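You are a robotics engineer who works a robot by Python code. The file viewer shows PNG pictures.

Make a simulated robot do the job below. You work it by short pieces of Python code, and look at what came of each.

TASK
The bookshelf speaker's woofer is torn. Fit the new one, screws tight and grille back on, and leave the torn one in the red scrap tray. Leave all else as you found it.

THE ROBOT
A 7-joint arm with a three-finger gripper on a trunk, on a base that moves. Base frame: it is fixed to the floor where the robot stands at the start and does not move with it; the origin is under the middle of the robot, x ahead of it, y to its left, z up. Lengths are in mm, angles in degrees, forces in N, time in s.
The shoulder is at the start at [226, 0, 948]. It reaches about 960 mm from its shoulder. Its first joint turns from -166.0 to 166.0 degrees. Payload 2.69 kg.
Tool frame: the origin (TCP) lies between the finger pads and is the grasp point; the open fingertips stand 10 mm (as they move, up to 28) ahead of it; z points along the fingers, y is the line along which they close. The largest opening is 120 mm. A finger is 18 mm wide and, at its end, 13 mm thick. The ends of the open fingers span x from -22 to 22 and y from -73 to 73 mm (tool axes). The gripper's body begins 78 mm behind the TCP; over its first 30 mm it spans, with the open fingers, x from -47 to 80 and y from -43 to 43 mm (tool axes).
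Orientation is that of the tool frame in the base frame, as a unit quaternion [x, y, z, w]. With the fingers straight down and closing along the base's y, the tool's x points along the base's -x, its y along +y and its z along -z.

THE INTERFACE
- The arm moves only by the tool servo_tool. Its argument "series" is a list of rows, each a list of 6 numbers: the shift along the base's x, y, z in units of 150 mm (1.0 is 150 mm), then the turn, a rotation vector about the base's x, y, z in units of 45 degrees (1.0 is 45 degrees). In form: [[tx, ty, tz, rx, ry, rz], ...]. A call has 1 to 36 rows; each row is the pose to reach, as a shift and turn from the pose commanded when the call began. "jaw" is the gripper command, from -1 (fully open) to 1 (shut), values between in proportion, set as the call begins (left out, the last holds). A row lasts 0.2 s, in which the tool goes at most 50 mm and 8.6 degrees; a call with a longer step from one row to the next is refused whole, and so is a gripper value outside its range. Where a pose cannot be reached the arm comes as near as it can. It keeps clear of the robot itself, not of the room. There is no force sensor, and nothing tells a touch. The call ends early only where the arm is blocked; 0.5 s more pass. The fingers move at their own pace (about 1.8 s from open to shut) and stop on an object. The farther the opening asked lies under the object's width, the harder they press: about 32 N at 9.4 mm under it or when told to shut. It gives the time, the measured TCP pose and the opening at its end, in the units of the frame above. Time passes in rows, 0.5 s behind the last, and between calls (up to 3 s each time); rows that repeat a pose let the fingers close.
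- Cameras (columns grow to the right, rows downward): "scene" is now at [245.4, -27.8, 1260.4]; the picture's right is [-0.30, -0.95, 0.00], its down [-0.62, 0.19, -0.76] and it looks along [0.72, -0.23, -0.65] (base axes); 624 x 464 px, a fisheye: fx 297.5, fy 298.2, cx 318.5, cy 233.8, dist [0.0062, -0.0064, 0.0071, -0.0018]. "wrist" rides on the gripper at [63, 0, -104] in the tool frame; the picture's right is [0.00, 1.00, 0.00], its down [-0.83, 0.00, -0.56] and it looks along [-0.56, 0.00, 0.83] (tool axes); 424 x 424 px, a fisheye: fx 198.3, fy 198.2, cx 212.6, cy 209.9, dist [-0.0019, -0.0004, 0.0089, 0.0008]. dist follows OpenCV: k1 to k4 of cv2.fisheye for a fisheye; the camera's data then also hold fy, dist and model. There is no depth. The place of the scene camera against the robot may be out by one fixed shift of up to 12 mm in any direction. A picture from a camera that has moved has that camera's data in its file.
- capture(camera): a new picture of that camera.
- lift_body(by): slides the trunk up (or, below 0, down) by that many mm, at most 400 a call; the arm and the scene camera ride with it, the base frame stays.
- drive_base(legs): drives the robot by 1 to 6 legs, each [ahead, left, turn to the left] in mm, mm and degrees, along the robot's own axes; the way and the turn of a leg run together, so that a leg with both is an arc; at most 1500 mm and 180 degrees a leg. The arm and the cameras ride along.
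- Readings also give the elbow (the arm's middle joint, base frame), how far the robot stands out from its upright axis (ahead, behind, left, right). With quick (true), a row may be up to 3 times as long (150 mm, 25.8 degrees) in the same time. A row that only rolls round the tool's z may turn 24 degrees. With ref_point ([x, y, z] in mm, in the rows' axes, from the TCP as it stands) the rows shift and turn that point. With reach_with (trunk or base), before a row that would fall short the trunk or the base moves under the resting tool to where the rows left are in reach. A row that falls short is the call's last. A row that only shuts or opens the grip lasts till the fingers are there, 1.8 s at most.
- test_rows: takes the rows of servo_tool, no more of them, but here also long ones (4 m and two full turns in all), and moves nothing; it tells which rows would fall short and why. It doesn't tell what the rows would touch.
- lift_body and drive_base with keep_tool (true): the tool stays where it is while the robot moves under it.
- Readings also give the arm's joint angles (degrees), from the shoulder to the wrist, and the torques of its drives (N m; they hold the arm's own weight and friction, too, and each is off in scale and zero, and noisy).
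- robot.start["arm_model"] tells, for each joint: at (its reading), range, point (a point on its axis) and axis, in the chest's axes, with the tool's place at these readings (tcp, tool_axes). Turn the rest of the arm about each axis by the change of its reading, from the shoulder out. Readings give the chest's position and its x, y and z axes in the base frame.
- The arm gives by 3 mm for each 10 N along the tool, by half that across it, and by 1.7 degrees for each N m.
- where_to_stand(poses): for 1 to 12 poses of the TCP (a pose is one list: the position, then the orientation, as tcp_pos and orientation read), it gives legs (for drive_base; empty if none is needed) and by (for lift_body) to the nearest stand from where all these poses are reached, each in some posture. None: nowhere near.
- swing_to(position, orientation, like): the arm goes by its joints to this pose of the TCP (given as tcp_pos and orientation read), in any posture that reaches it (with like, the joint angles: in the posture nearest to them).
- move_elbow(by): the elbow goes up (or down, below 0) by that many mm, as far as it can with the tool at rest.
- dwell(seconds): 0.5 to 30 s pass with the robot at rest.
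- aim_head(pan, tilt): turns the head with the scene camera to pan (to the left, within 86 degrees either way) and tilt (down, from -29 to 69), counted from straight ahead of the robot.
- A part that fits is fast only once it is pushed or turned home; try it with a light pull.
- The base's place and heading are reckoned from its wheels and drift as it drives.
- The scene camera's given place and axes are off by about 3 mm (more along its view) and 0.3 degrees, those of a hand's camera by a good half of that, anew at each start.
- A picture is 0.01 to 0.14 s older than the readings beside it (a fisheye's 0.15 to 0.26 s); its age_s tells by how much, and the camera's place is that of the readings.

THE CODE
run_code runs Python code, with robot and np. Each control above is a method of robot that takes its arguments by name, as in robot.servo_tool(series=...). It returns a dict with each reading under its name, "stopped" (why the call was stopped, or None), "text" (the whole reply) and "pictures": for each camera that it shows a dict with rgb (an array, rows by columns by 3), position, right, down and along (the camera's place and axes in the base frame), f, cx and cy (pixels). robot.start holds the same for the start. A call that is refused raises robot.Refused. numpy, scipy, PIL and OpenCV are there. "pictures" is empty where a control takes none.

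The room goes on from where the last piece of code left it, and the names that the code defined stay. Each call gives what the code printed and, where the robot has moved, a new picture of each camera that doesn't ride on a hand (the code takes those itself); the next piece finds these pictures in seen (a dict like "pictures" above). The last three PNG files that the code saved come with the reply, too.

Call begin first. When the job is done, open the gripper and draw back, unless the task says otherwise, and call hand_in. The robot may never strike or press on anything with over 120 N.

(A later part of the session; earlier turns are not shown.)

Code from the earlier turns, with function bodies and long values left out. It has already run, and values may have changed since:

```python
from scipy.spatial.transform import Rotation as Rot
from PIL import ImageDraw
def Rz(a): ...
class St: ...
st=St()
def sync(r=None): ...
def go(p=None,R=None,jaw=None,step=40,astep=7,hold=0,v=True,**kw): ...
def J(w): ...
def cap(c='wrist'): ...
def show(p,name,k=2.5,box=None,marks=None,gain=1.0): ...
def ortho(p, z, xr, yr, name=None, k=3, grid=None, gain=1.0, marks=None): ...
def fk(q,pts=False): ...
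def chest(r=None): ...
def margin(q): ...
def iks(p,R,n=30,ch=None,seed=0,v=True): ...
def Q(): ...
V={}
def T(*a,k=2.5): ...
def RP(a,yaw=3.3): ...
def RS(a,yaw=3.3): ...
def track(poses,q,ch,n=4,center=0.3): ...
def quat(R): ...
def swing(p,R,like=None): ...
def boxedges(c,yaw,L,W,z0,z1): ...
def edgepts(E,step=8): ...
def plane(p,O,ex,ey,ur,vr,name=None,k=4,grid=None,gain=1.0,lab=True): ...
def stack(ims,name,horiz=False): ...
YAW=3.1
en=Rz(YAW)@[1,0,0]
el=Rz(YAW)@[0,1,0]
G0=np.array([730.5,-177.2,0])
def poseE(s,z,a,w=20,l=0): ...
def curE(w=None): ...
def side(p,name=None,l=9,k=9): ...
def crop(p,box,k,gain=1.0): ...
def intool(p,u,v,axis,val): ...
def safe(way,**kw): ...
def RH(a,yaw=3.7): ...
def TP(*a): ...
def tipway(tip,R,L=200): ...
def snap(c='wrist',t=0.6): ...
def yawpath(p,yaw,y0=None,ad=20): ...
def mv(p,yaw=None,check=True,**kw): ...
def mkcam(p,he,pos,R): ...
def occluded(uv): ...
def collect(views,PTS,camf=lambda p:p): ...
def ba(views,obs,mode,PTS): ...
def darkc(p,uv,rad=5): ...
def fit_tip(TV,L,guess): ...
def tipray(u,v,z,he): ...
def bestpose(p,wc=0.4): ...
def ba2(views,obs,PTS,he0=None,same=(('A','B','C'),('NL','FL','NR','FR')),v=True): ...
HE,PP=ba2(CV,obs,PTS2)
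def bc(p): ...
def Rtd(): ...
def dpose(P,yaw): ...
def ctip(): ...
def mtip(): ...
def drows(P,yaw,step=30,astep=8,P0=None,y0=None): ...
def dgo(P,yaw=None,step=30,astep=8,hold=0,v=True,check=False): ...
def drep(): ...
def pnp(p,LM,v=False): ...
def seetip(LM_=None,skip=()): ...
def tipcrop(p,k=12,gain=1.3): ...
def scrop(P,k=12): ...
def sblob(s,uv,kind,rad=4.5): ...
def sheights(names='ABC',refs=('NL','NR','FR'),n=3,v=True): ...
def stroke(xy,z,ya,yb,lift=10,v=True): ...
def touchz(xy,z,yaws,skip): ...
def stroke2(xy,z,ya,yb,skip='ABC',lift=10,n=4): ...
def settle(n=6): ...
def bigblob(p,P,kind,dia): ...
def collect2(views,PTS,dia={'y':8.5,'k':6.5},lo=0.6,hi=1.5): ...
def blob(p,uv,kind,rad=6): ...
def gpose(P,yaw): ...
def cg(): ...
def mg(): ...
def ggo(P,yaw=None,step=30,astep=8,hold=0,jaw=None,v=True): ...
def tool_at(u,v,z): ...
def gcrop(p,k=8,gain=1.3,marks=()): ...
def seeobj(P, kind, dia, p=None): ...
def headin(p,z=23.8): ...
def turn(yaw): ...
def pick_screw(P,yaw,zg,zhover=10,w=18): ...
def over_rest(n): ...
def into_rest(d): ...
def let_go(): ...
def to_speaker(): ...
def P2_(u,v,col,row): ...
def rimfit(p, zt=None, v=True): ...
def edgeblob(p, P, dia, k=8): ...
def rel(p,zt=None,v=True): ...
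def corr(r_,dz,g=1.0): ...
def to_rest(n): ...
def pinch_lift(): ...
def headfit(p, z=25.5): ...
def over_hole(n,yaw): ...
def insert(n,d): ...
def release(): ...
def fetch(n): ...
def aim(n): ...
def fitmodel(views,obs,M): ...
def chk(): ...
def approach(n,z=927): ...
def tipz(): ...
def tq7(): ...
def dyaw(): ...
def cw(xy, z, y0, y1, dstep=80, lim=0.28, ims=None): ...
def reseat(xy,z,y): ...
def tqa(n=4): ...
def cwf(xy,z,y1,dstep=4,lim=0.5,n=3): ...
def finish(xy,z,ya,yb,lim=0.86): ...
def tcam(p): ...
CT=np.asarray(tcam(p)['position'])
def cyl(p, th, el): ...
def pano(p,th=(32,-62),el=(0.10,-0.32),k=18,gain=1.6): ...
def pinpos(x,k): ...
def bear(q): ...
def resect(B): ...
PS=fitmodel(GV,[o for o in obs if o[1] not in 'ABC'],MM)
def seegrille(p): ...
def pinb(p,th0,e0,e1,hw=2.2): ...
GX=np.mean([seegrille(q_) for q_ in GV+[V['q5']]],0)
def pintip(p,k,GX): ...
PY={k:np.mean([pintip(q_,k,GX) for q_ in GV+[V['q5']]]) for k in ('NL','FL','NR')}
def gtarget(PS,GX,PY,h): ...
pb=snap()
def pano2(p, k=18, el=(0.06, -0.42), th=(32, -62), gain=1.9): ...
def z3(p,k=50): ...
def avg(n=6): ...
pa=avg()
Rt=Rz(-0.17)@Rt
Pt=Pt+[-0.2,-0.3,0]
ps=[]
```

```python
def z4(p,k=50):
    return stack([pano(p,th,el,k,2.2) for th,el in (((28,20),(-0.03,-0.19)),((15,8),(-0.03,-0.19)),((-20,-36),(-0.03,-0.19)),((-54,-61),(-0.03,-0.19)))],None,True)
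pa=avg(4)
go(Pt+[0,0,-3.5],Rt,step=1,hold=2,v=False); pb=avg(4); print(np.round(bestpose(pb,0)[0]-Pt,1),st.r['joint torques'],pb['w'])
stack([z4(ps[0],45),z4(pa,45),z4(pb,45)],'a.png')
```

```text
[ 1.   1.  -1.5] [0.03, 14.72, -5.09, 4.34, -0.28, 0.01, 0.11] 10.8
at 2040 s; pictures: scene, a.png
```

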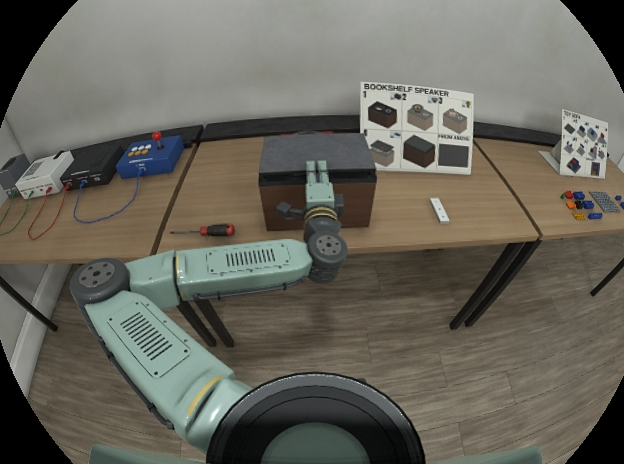

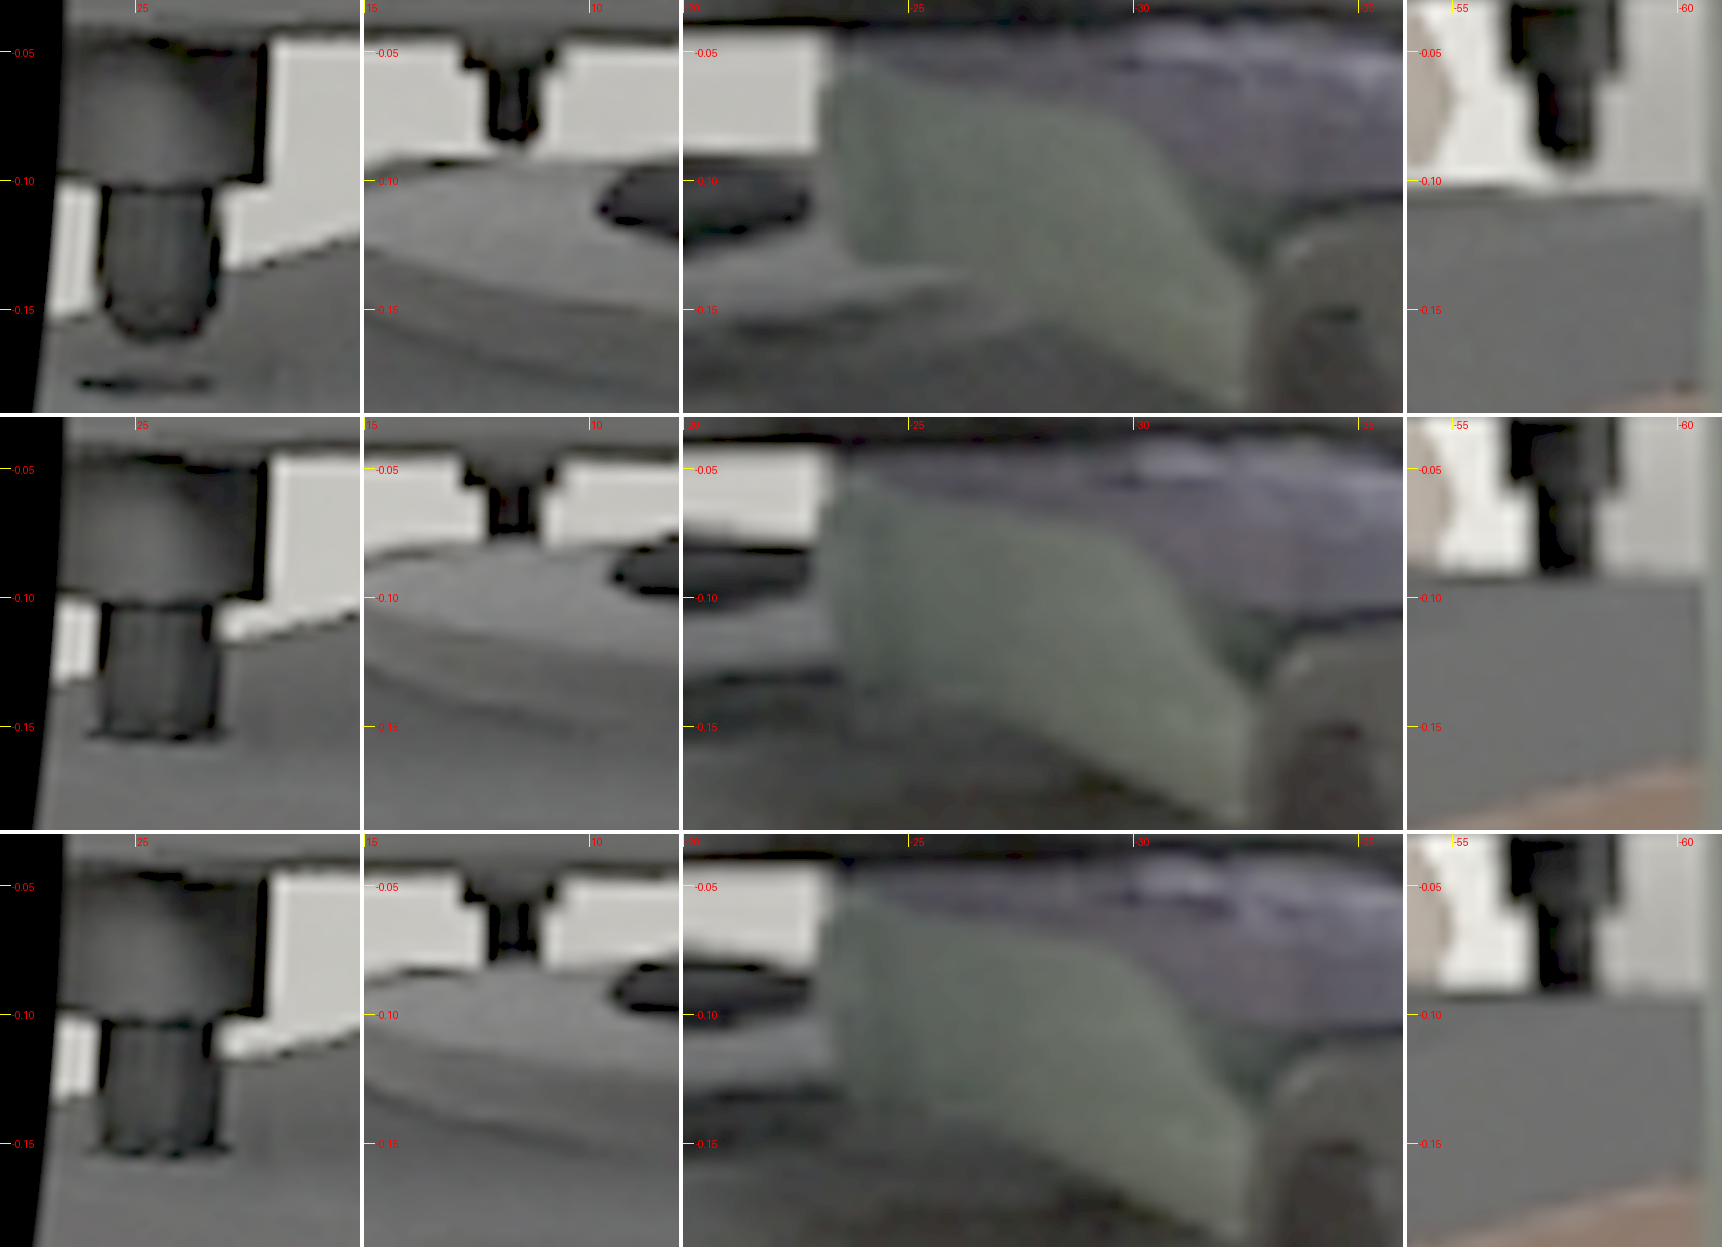

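```python
piv=np.array([0,-20,8.]); Pv=Pt+[0,0,-1.8]+Rt@piv; ax=Rz(4.3)@np.array([0,1,0.])
def tilt(a,dz=0):
    R=Rot.from_rotvec(ax*np.radians(a)).as_matrix()@Rt; return Pv+[0,0,dz]-R@piv,R
ps=[]
for a in (1.0,2.0,3.0):
    go(*tilt(a),step=1,astep=0.5,hold=2,v=False); p=avg(3); ps.append(p); pos,R=bestpose(p,0)
    print(a,np.round(pos-st.cp,1),np.round(np.degrees(Rot.from_matrix(R@st.cR.T).as_rotvec()),2),st.r['joint torques'],p['w'])
stack([pano(q_,el=(0.08,-0.22),gain=2.0) for q_ in ps],'a.png')
```

```text
1.0 [1.1 0.4 0.7] [-0.08 -0.32  0.25] [0.43, 16.03, -6.44, 4.68, 0.77, -0.15, 0.07] 10.8
2.0 [0.5 0.7 1. ] [ 0.12 -0.28  0.08] [0.24, 15.62, -6.03, 2.83, 0.18, -0.06, 0.04] 10.8
3.0 [0.4 0.3 1.1] [-0.01 -0.36  0.16] [1.29, 15.66, -6.31, 3.66, 0.91, 0.05, 0.0] 10.8
at 2044 s; pictures: scene, a.png
```

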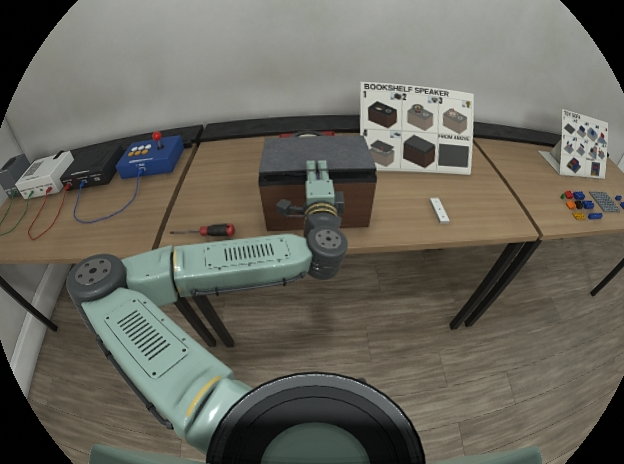

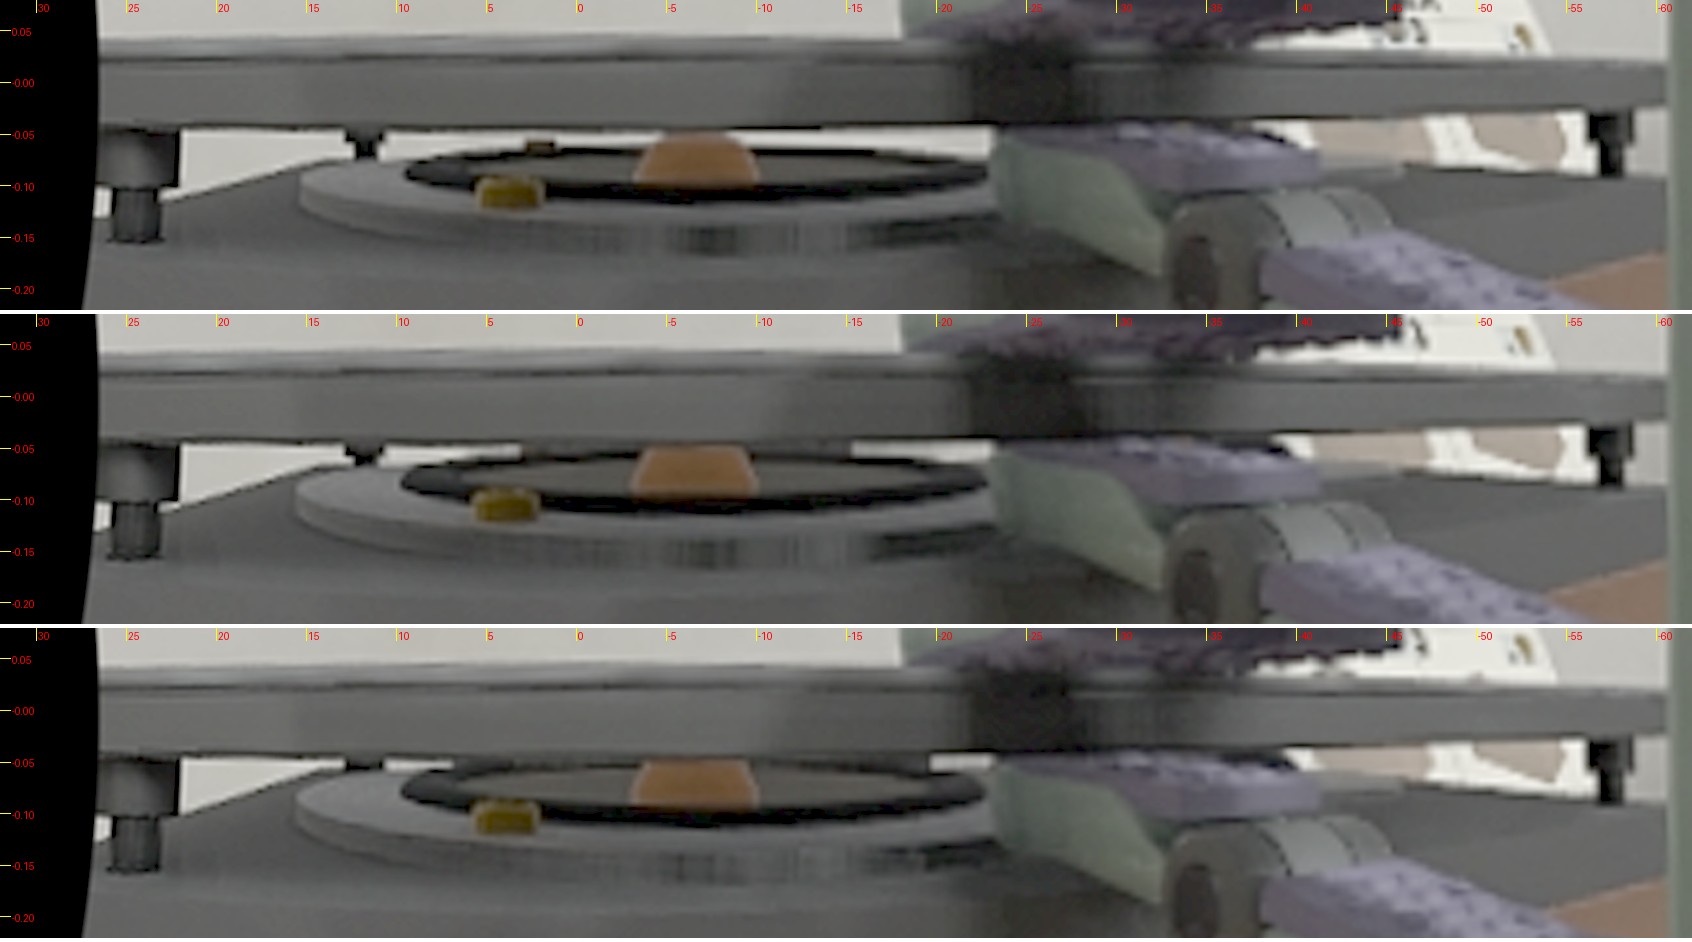

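```python
P_,R_=tilt(3.0,2.8); en_=Rz(4.3)@np.array([1.,0,0])
go(P_,R_,jaw=J(15),step=3,hold=3); pa=avg(2); print(st.r['joint torques'])
go(P_-en_*10+[0,0,-1.0],R_,step=2,hold=1); pb=avg(2); print(st.r['joint torques'])
go(P_-en_*18+[0,0,-2.0],R_,step=2,hold=1); 
go(P_-en_*32+[0,0,-2.0],R_,step=3,hold=1); pc=avg(2)
stack([pano(q_,el=(0.08,-0.22),gain=2.0) for q_ in (pa,pb,pc)],'a.png')
```

```text
t=2045 tcp [ 724.5 -161.   932.5] err [ 0.79 -0.41 -0.03] aerr [0.01 0.27 0.12] w 15.3 stop None
[-0.51, 16.6, -6.82, 3.01, 1.25, -0.21, 0.07]
 t=2047 tcp [ 715.7 -162.   932.2] err [ 1.96 -0.67  0.67] aerr [0.07 0.21 0.06] w 15.3 stop None
[0.28, 17.11, -7.58, 4.28, 1.73, -0.3, 0.11]
 t=2049 tcp [ 706.5 -161.3  930.9] err [0.74 0.63 0.37] aerr [0.02 0.15 0.23] w 15.3 stop None
 t=2050 tcp [ 692.9 -163.5  929.9] err [ 1.1  -0.52 -0.63] aerr [-0.04  0.21  0.18] w 15.3 stop None
at 2051 s; pictures: scene, a.png
```

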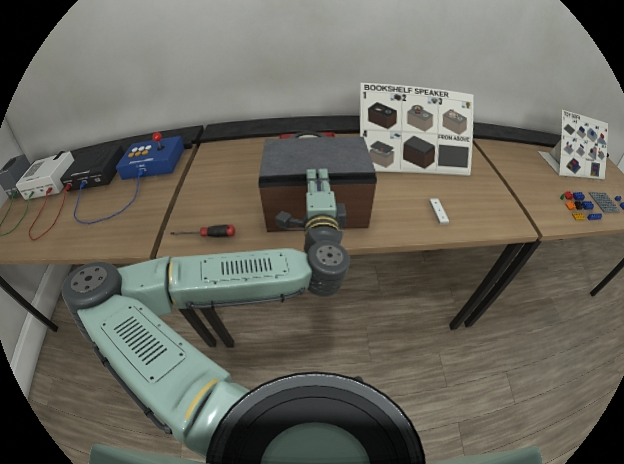

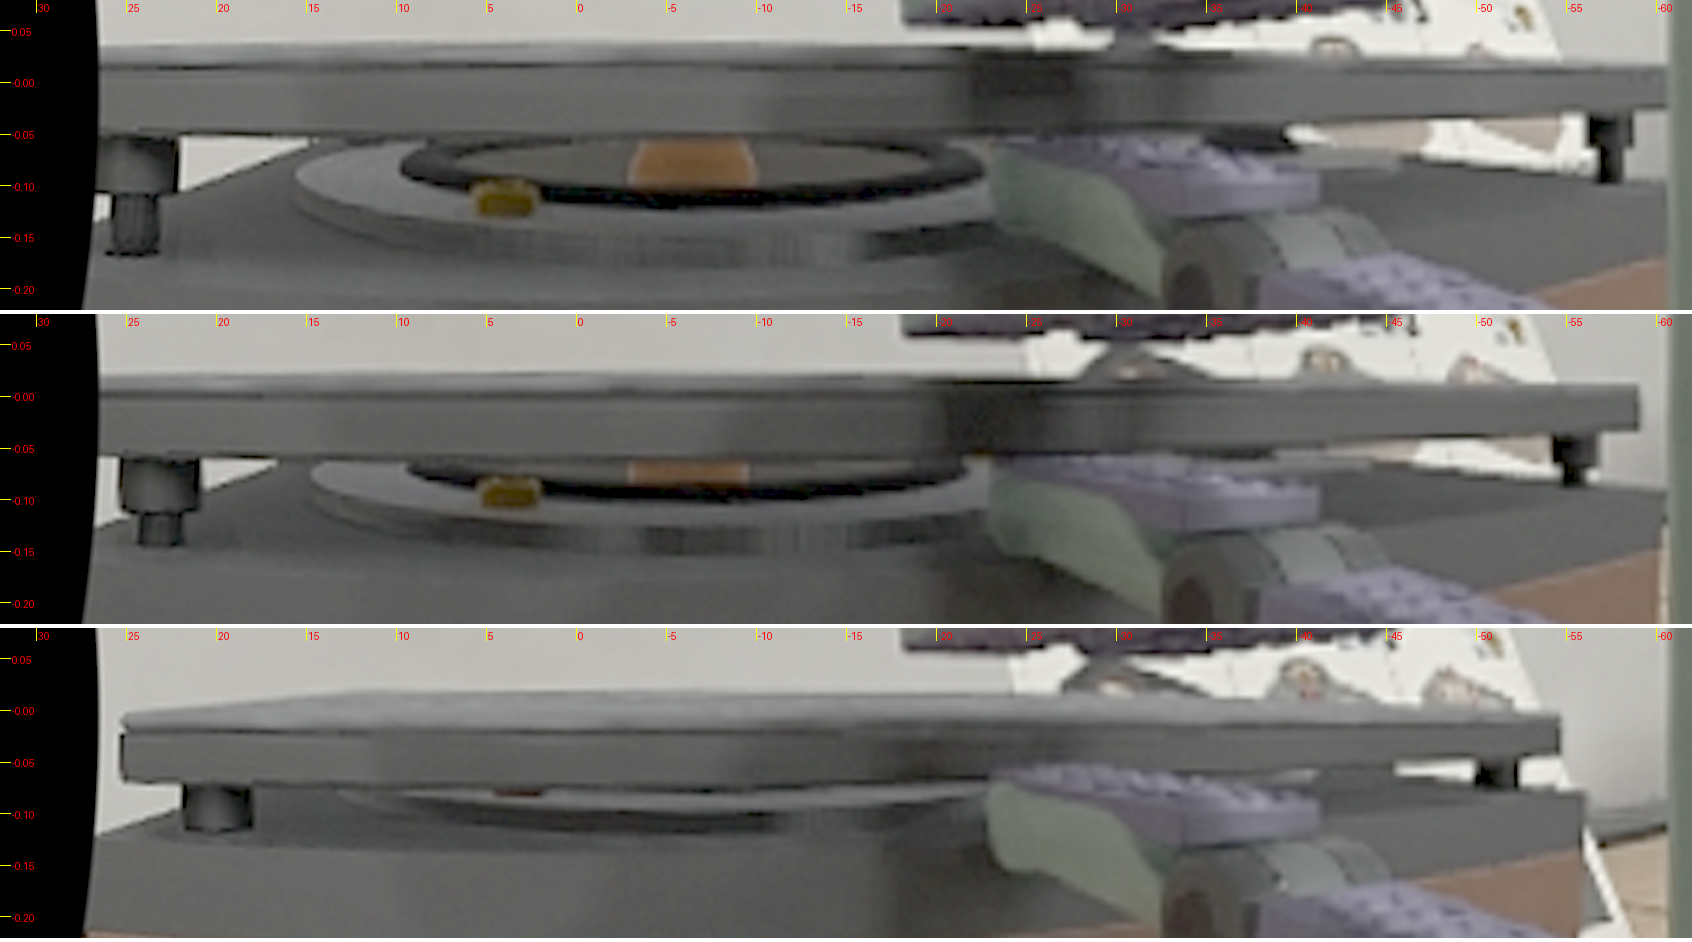

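```python
go([662,-177,925],RS(0,4.4),step=6,hold=2); pa=avg(6); V['gap1']=pa
def gapview(p,k=18): return pano(p,(32,-62),(0.06,-0.14),k,2.0)
stack([gapview(V['g2']),gapview(pa)],'a.png'); print(bestpose(pa)[0])
```

```text
t=2053 tcp [ 662.3 -175.8  925.7] err [0.3 1.2 0.7] aerr [ 0.05  0.17 -0.1 ] w 15.3 stop None
[ 662.49 -176.18  925.28]
at 2054 s; pictures: scene, a.png
```

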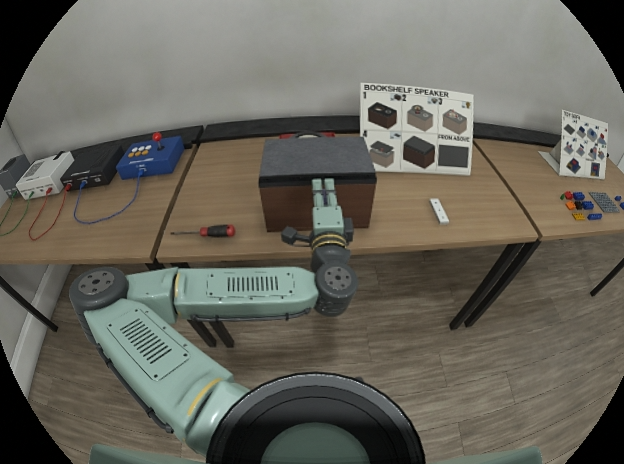

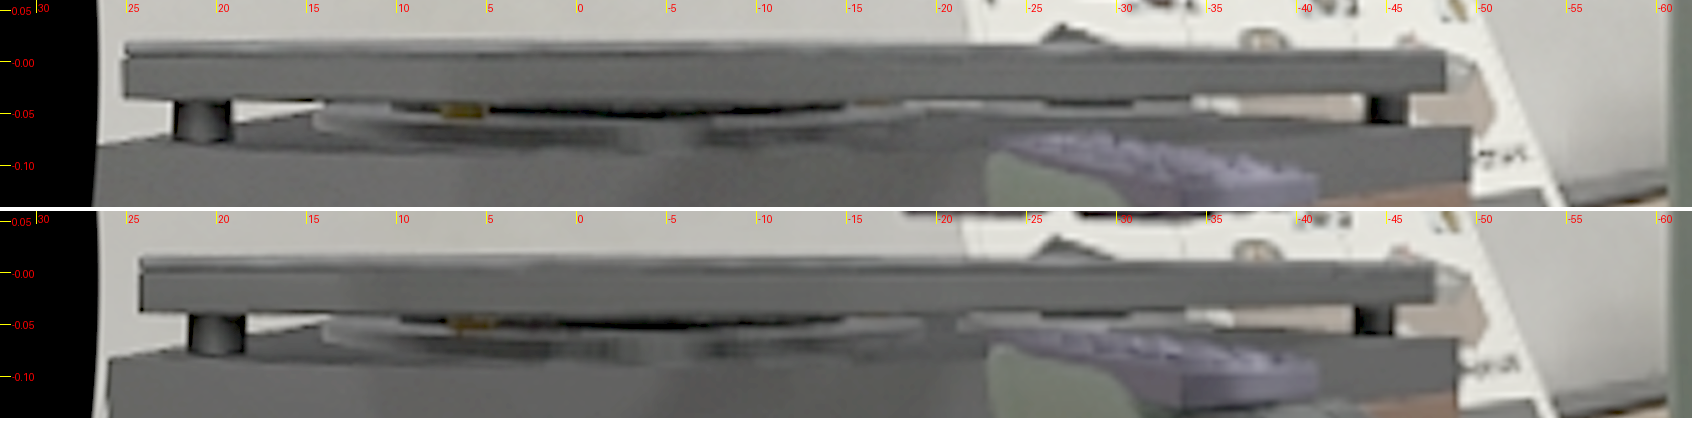

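```python
ok=safe([([665,-177,985],RS(0,4.4)),([700,-175,1010],RS(45,4.4)),([745,-170,1010],RS(90,4.4))],step=25,astep=6,jaw=1); print(ok,Q())
st.yaw=-85.6
Cc=np.mean([PS[k] for k in ('NL','FL','NR','FR')],0); el_=Rz(4.3)@np.array([0,1.,0])
def presspt(k):
    d=PS[k]-Cc; return PS[k]-np.sign(d@en_)*en_*8-np.sign(d@el_)*el_*16
def press(P,zs=(961,958,956,954,952,950.5)):
    assert mv([P[0],P[1],985],step=25,v=False); mv([P[0],P[1],966],step=6,v=False,hold=1)
    t0=np.array(st.r['joint torques']); log=[]
    for z in zs:
        go([P[0],P[1],z],step=1.5,hold=2,v=False); p=snap(t=0.5); zz=bestpose(p,0)[0][2]
        log.append('%.1f:z%.1f dt2 %.1f'%(z,zz,st.r['joint torques'][1]-t0[1]))
        if zz-z>7.5: break
    print(' | '.join(log)); go([P[0],P[1],985],step=6,v=False); return p
if ok:
    p=press(presspt('NR')); show(p,'a.png',2)
```

```text
NOT MOVED: would fall short: row 2 (row 2: joint 4 at its end (1 is at the shoulder); short by 10.0 mm and 0.0 degrees; another posture of the arm reaches the last pose; with reach_with the robot looks for a place from which the rows are in reach)
False [-66.9  85.9 113.2 144.7  22.5 -83.7  -9.8]
at 2054 s; pictures: scene
```

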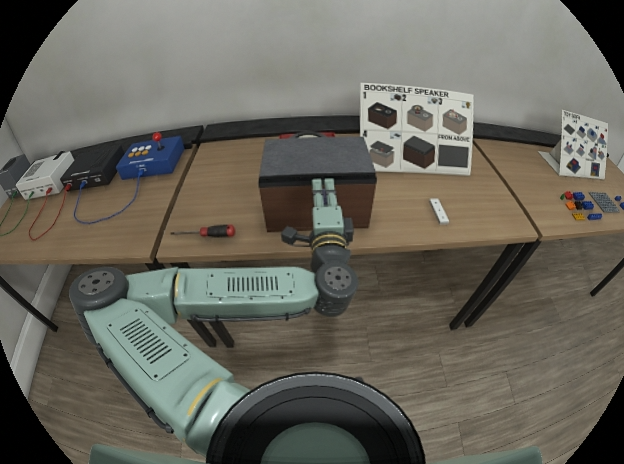

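```python
ok=safe([([688,-175,935],RS(0,4.4)),([692,-175,968],RS(0,4.4)),([735,-173,995],RS(15,4.4)),([740,-172,1010],RS(50,4.4)),([745,-170,1010],RS(90,4.4))],step=20,astep=6,jaw=1); print(ok,Q())
st.yaw=-85.6
if ok:
    p=press(presspt('NR')); show(p,'a.png',2)
```

```text
t=2058 tcp [ 745.6 -169.5 1010.4] err [0.6 0.5 0.4] aerr [-0.26  0.4  -0.27] w 0.2 stop None
True [ -38.5  108.1   81.1   74.3 -105.7 -103.2   48. ]
961.0:z961.4 dt2 0.2 | 958.0:z957.4 dt2 0.1 | 956.0:z955.2 dt2 0.0 | 954.0:z954.2 dt2 -1.4 | 952.0:z954.3 dt2 -3.7 | 950.5:z954.2 dt2 -4.2
at 2071 s; pictures: scene, a.png
```

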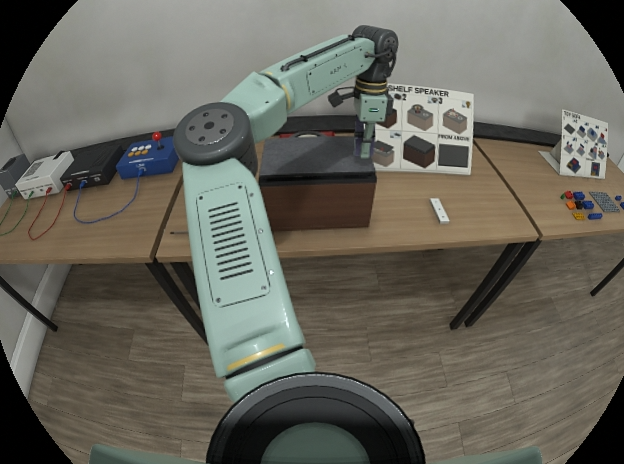

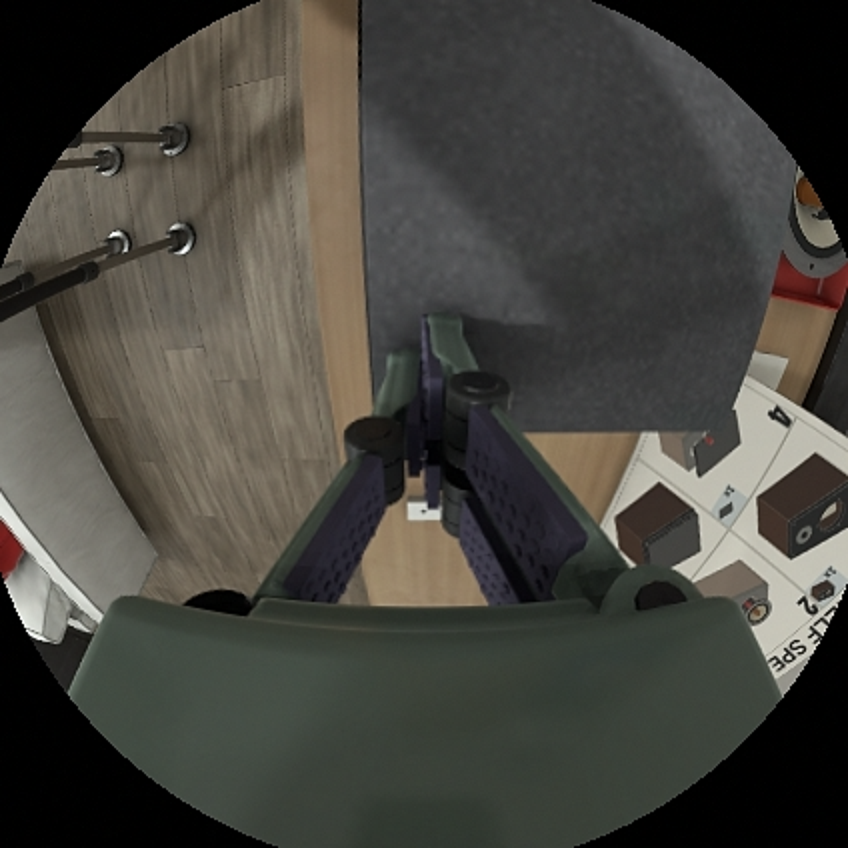

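```python
for k in ['NR','FR','FL','NL']:
    print(k,end=' '); p=press(presspt(k),zs=(957,954,952,950,948,947))
print(Q())
```

```text
NR 957.0:z956.6 dt2 0.3 | 954.0:z954.9 dt2 -1.1 | 952.0:z954.8 dt2 -3.8 | 950.0:z954.4 dt2 -4.7 | 948.0:z954.4 dt2 -6.7 | 947.0:z954.1 dt2 -8.8
FR NOT MOVED: would fall short: row 3 (row 3: the arm is stretched; short by 27.0 mm and 0.0 degrees; no clear posture reaches the last pose from here; it does with the base 100.0 mm ahead and 0.0 to the left; it does with the tool turned by [2.0, -30.0, 0.0] degrees about the base axes; with reach_with the robot looks for a place from which the rows are in reach)
Traceback (most recent call last):
  File "code169", line 2, in <module>
    print(k,end=' '); p=press(presspt(k),zs=(957,954,952,950,948,947))
                        ~~~~~^^^^^^^^^^^^^^^^^^^^^^^^^^^^^^^^^^^^^^^^^
  File "code167", line 7, in press
    assert mv([P[0],P[1],985],step=25,v=False); mv([P[0],P[1],966],step=6,v=False,hold=1)
           ~~^^^^^^^^^^^^^^^^^^^^^^^^^^^^^^^^^
AssertionError
at 2083 s; pictures: scene
```

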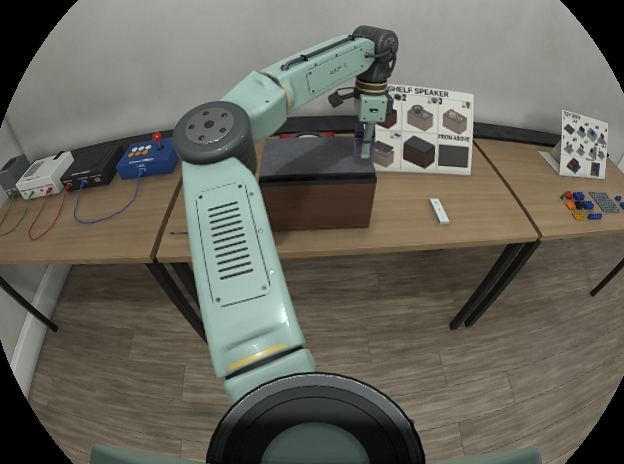

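```python
print('NL',end=' '); p=press(presspt('NL'),zs=(957,954,952,950,948,947))
assert mv([730,-100,1000],step=20,v=False)
r=robot.drive_base(legs=[[130,0,0]]); sync(r); print(r['robot x, y, heading'],r['stopped'],st.cp,Q())
mv([850,-100,995],step=20,hold=1); settle(4)
for k in ['FL','FR']:
    print(k,end=' '); p=press(presspt(k),zs=(957,954,952,950,948,947)); V['press'+k]=p
stack([crop(V['press'+k],(0,0,424,424),2) for k in ['FL','FR']],'a.png',True)
```

```text
NL 957.0:z957.2 dt2 0.8 | 954.0:z955.0 dt2 -1.4 | 952.0:z954.9 dt2 -3.3 | 950.0:z955.1 dt2 -5.5 | 948.0:z955.0 dt2 -7.6 | 947.0:z954.6 dt2 -9.0
[72.4, -180.6, 1.5] None [858.1 -94.9 998.8] [ -47.6  107.2   80.8   78.4 -105.5 -102.2   53.2]
 t=2101 tcp [ 851.  -101.   997.3] err [ 1.  -1.   2.3] aerr [-0.09  0.24 -0.1 ] w 0.2 stop None
offset [ 0.84 -0.37  1.71] [0.67 0.66 0.67] [-0.05  0.22 -0.13]
FL 957.0:z957.2 dt2 0.5 | 954.0:z955.5 dt2 -0.5 | 952.0:z955.1 dt2 -2.0 | 950.0:z955.0 dt2 -3.6 | 948.0:z954.8 dt2 -6.2 | 947.0:z955.0 dt2 -7.1
FR 957.0:z956.8 dt2 0.6 | 954.0:z955.4 dt2 -0.4 | 952.0:z955.3 dt2 -1.9 | 950.0:z955.4 dt2 -4.4 | 948.0:z955.3 dt2 -6.5 | 947.0:z955.4 dt2 -7.3
at 2133 s; pictures: scene, a.png
```

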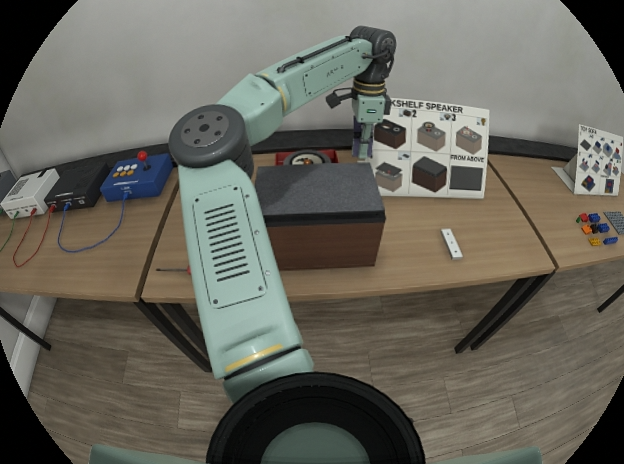

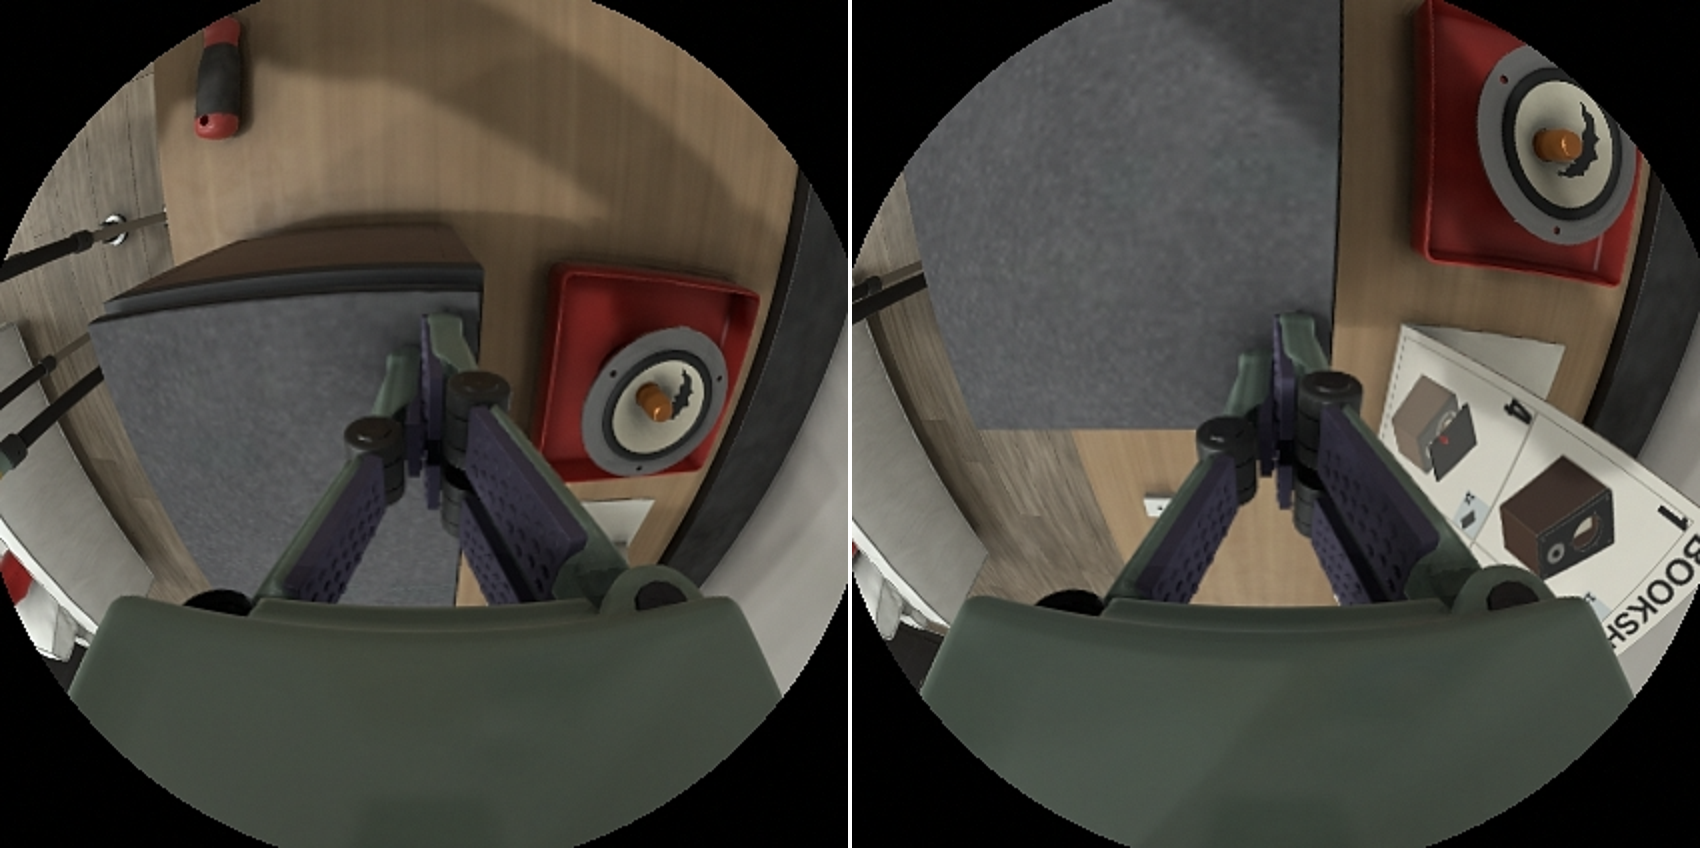

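```python
assert mv([850,-170,1010],step=20,v=False,jaw=J(60))
r=robot.drive_base(legs=[[-130,0,0]]); sync(r); print(r['robot x, y, heading'],r['stopped'],st.cp,Q())
mv([760,-200,1030],step=20,hold=1); settle(4)
pa=avg(3); mv([700,-200,1000],step=20,hold=2); pb=avg(3)
stack([ortho(bc(q_),926.5,(700,920),(-320,10),None,k=3,grid=20,gain=1.5) for q_ in (pa,pb)],'a.png')
print(G0,YAW,en,el)
```

```text
[-62.5, -176.8, 1.2] None [ 720.1 -172.9 1010. ] [ -42.2  108.3   79.3   81.8 -106.8 -102.4   43.4]
 t=2138 tcp [ 759.8 -200.5 1032.5] err [-0.2 -0.5  2.5] aerr [-0.08 -0.08 -0.27] w 59.6 stop None
offset [0.45 0.09 2.77] [0.65 0.55 0.61] [-0.12 -0.17 -0.23]
 t=2144 tcp [ 701.3 -200.2  999.7] err [ 1.3 -0.2 -0.3] aerr [-0.08 -0.08  0.38] w 59.6 stop None
[ 730.5 -177.2    0. ] 3.1 [1.   0.05 0.  ] [-0.05  1.    0.  ]
at 2145 s; pictures: scene, a.png
```

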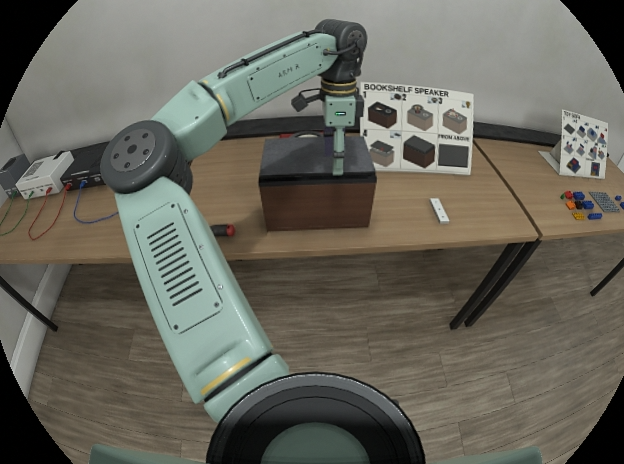

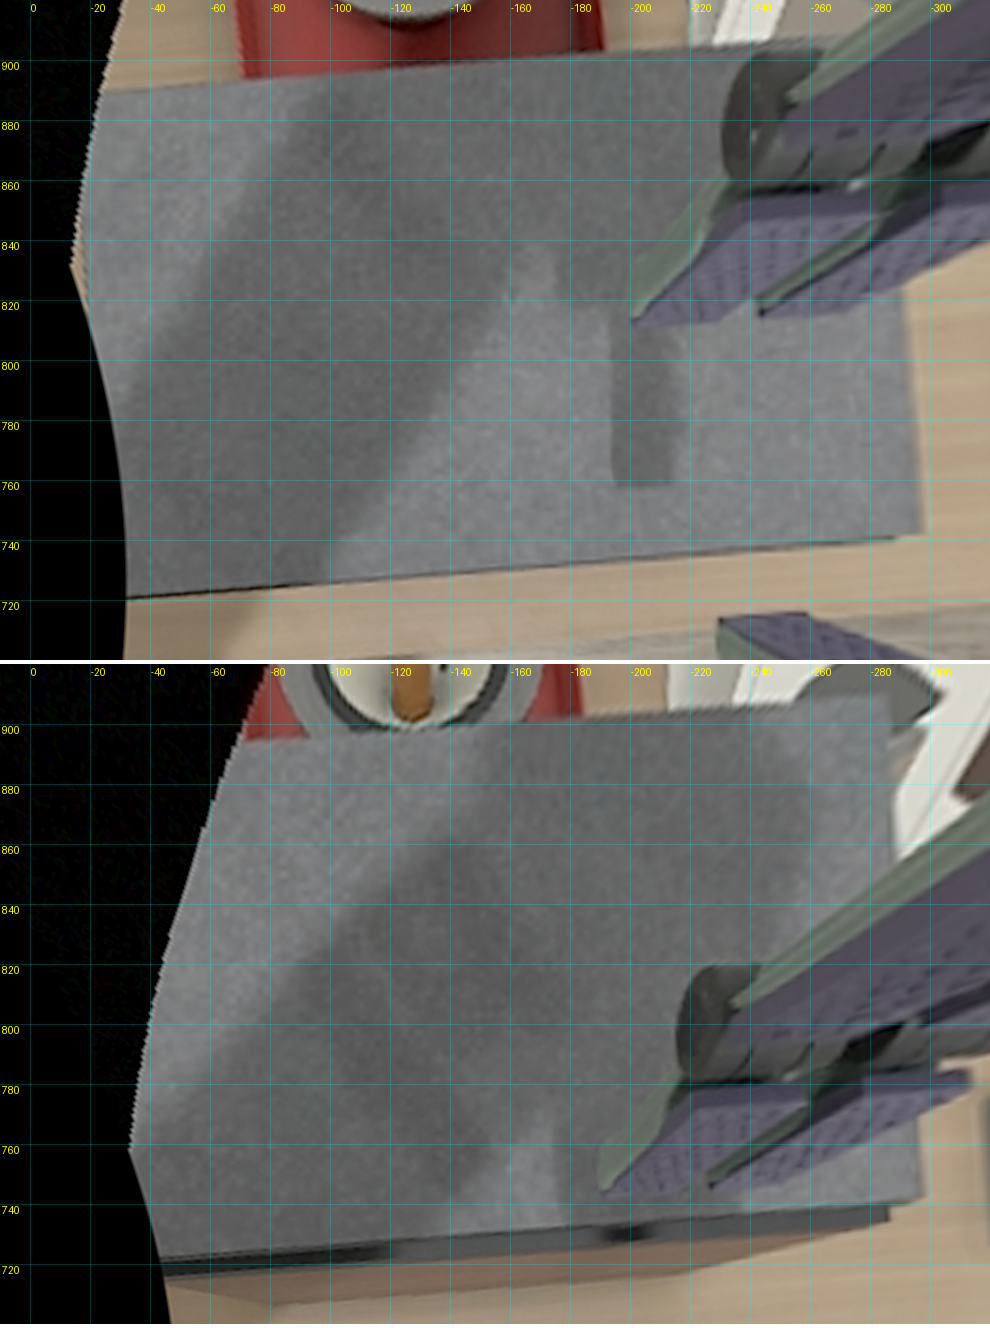

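```python
G0=np.array([731.0,-163,0]); YAW=4.7; en=Rz(YAW)@np.array([1.,0,0]); el=Rz(YAW)@np.array([0,1.,0])
ok=safe([poseE(-14,965,48,27),poseE(-10,915,48,27)],step=12,astep=6,jaw=J(27),hold=2); print(ok,curE())
pa=avg(3)
if ok: go(*poseE(-2,914.8,48,27),step=2,hold=2,v=False); print(curE(),st.r['joint torques'])
pb=avg(3)
def side2(p): return plane(bc(p),G0+el*9,en,[0,0,1],(-25,25),(895,940),None,k=11,grid=5,gain=2.0)
def side2old(p): 
    e_=Rz(3.1)@np.array([1.,0,0]); return plane(mkcam(p,HE,p['tcp'],p['R']),np.array([730.5,-177.2,0])+Rz(3.1)@np.array([0,9.,0]),e_,[0,0,1],(-25,25),(895,940),None,k=11,grid=5,gain=2.0)
stack([side2(pa),side2(pb),side2old(V['h2'])],'a.png',True)
```

```text
t=2148 tcp [ 712.9 -164.3  945.1] err [0.54 0.23 0.26] aerr [-0.07  0.1   0.23] w 26.8 stop None
True [ -9.42   0.19 915.31]
[ -0.78  -0.82 915.21] [-0.01, 19.13, -7.63, -0.72, 1.02, 0.3, 0.03]
at 2151 s; pictures: scene, a.png
```

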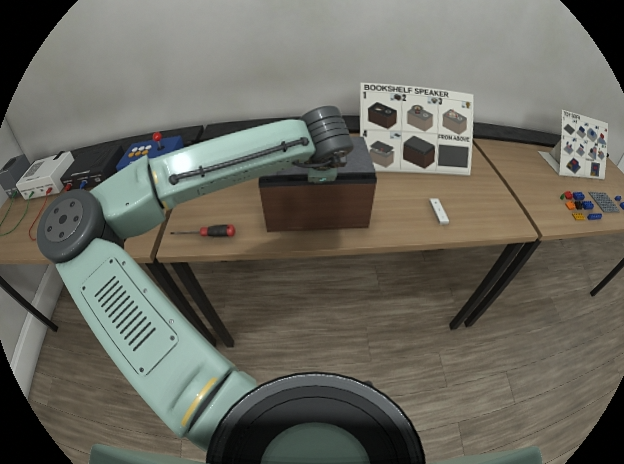

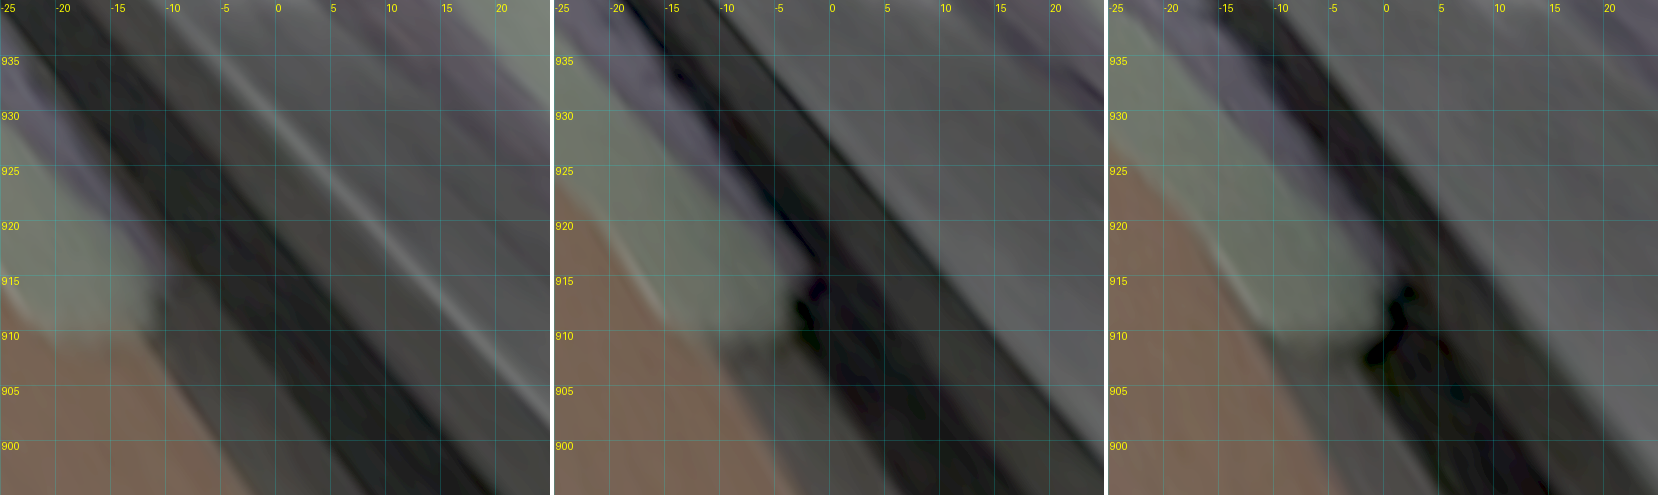

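```python
def tqv(n=6):
    T_=[]
    for i in range(n): st.r=robot.dwell(seconds=0.5); T_.append(st.r['joint torques'])
    return np.mean(T_,0)
def jac():
    c,C=chest(); pp,RR,Ps,As=fk(Q(),True); E=st.cp+st.cR@[0,-13.5,26]
    return np.array([np.cross(C@As[i],(E-(C@Ps[i]+c))/1000) for i in range(7)])
t0=tqv(8); Jm=jac(); Wt=1/np.array([.5,.5,.35,.35,.12,.12,.05])
def force(t): return np.linalg.lstsq(Jm*Wt[:,None],(t-t0)*Wt,rcond=None)[0]
ps=[]
for s,z in [(1.3,914.6),(1.3,915.6),(1.3,916.4),(1.3,917.1),(1.3,917.8),(1.3,918.5),(1.3,919.2)]:
    go(*poseE(s,z,48,27),step=1,hold=2,v=False); F=force(tqv(6)); p=avg(3); ps.append(p)
    print(s,z,'force by the hand',np.round(F,1),np.round(curE(),1))
    if F[2]>3.2: break
stack([crop(q_,(150,0,240,200),3,1.8) for q_ in ps],'a.png',True)
stack([side2(q_) for q_ in (ps[0],ps[len(ps)//2],ps[-1])],'b.png',True)
```

```text
1.3 914.6 force by the hand [ 0.2  0.  -0.1] [  1.9  -0.3 914.7]
1.3 915.6 force by the hand [ 0.2  0.  -0.1] [  1.7  -1.3 917. ]
1.3 916.4 force by the hand [0.  0.1 0.1] [  1.7  -1.3 917. ]
1.3 917.1 force by the hand [1.7 0.4 0.2] [  2.   -0.5 918. ]
1.3 917.8 force by the hand [1.4 0.3 0.1] [  2.   -0.3 918.3]
1.3 918.5 force by the hand [1.4 0.3 0. ] [  1.9  -0.4 918.3]
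1.3 919.2 force by the hand [3.7 0.5 0.9] [  2.   -0.5 918.7]
at 2186 s; pictures: scene, a.png, b.png
```

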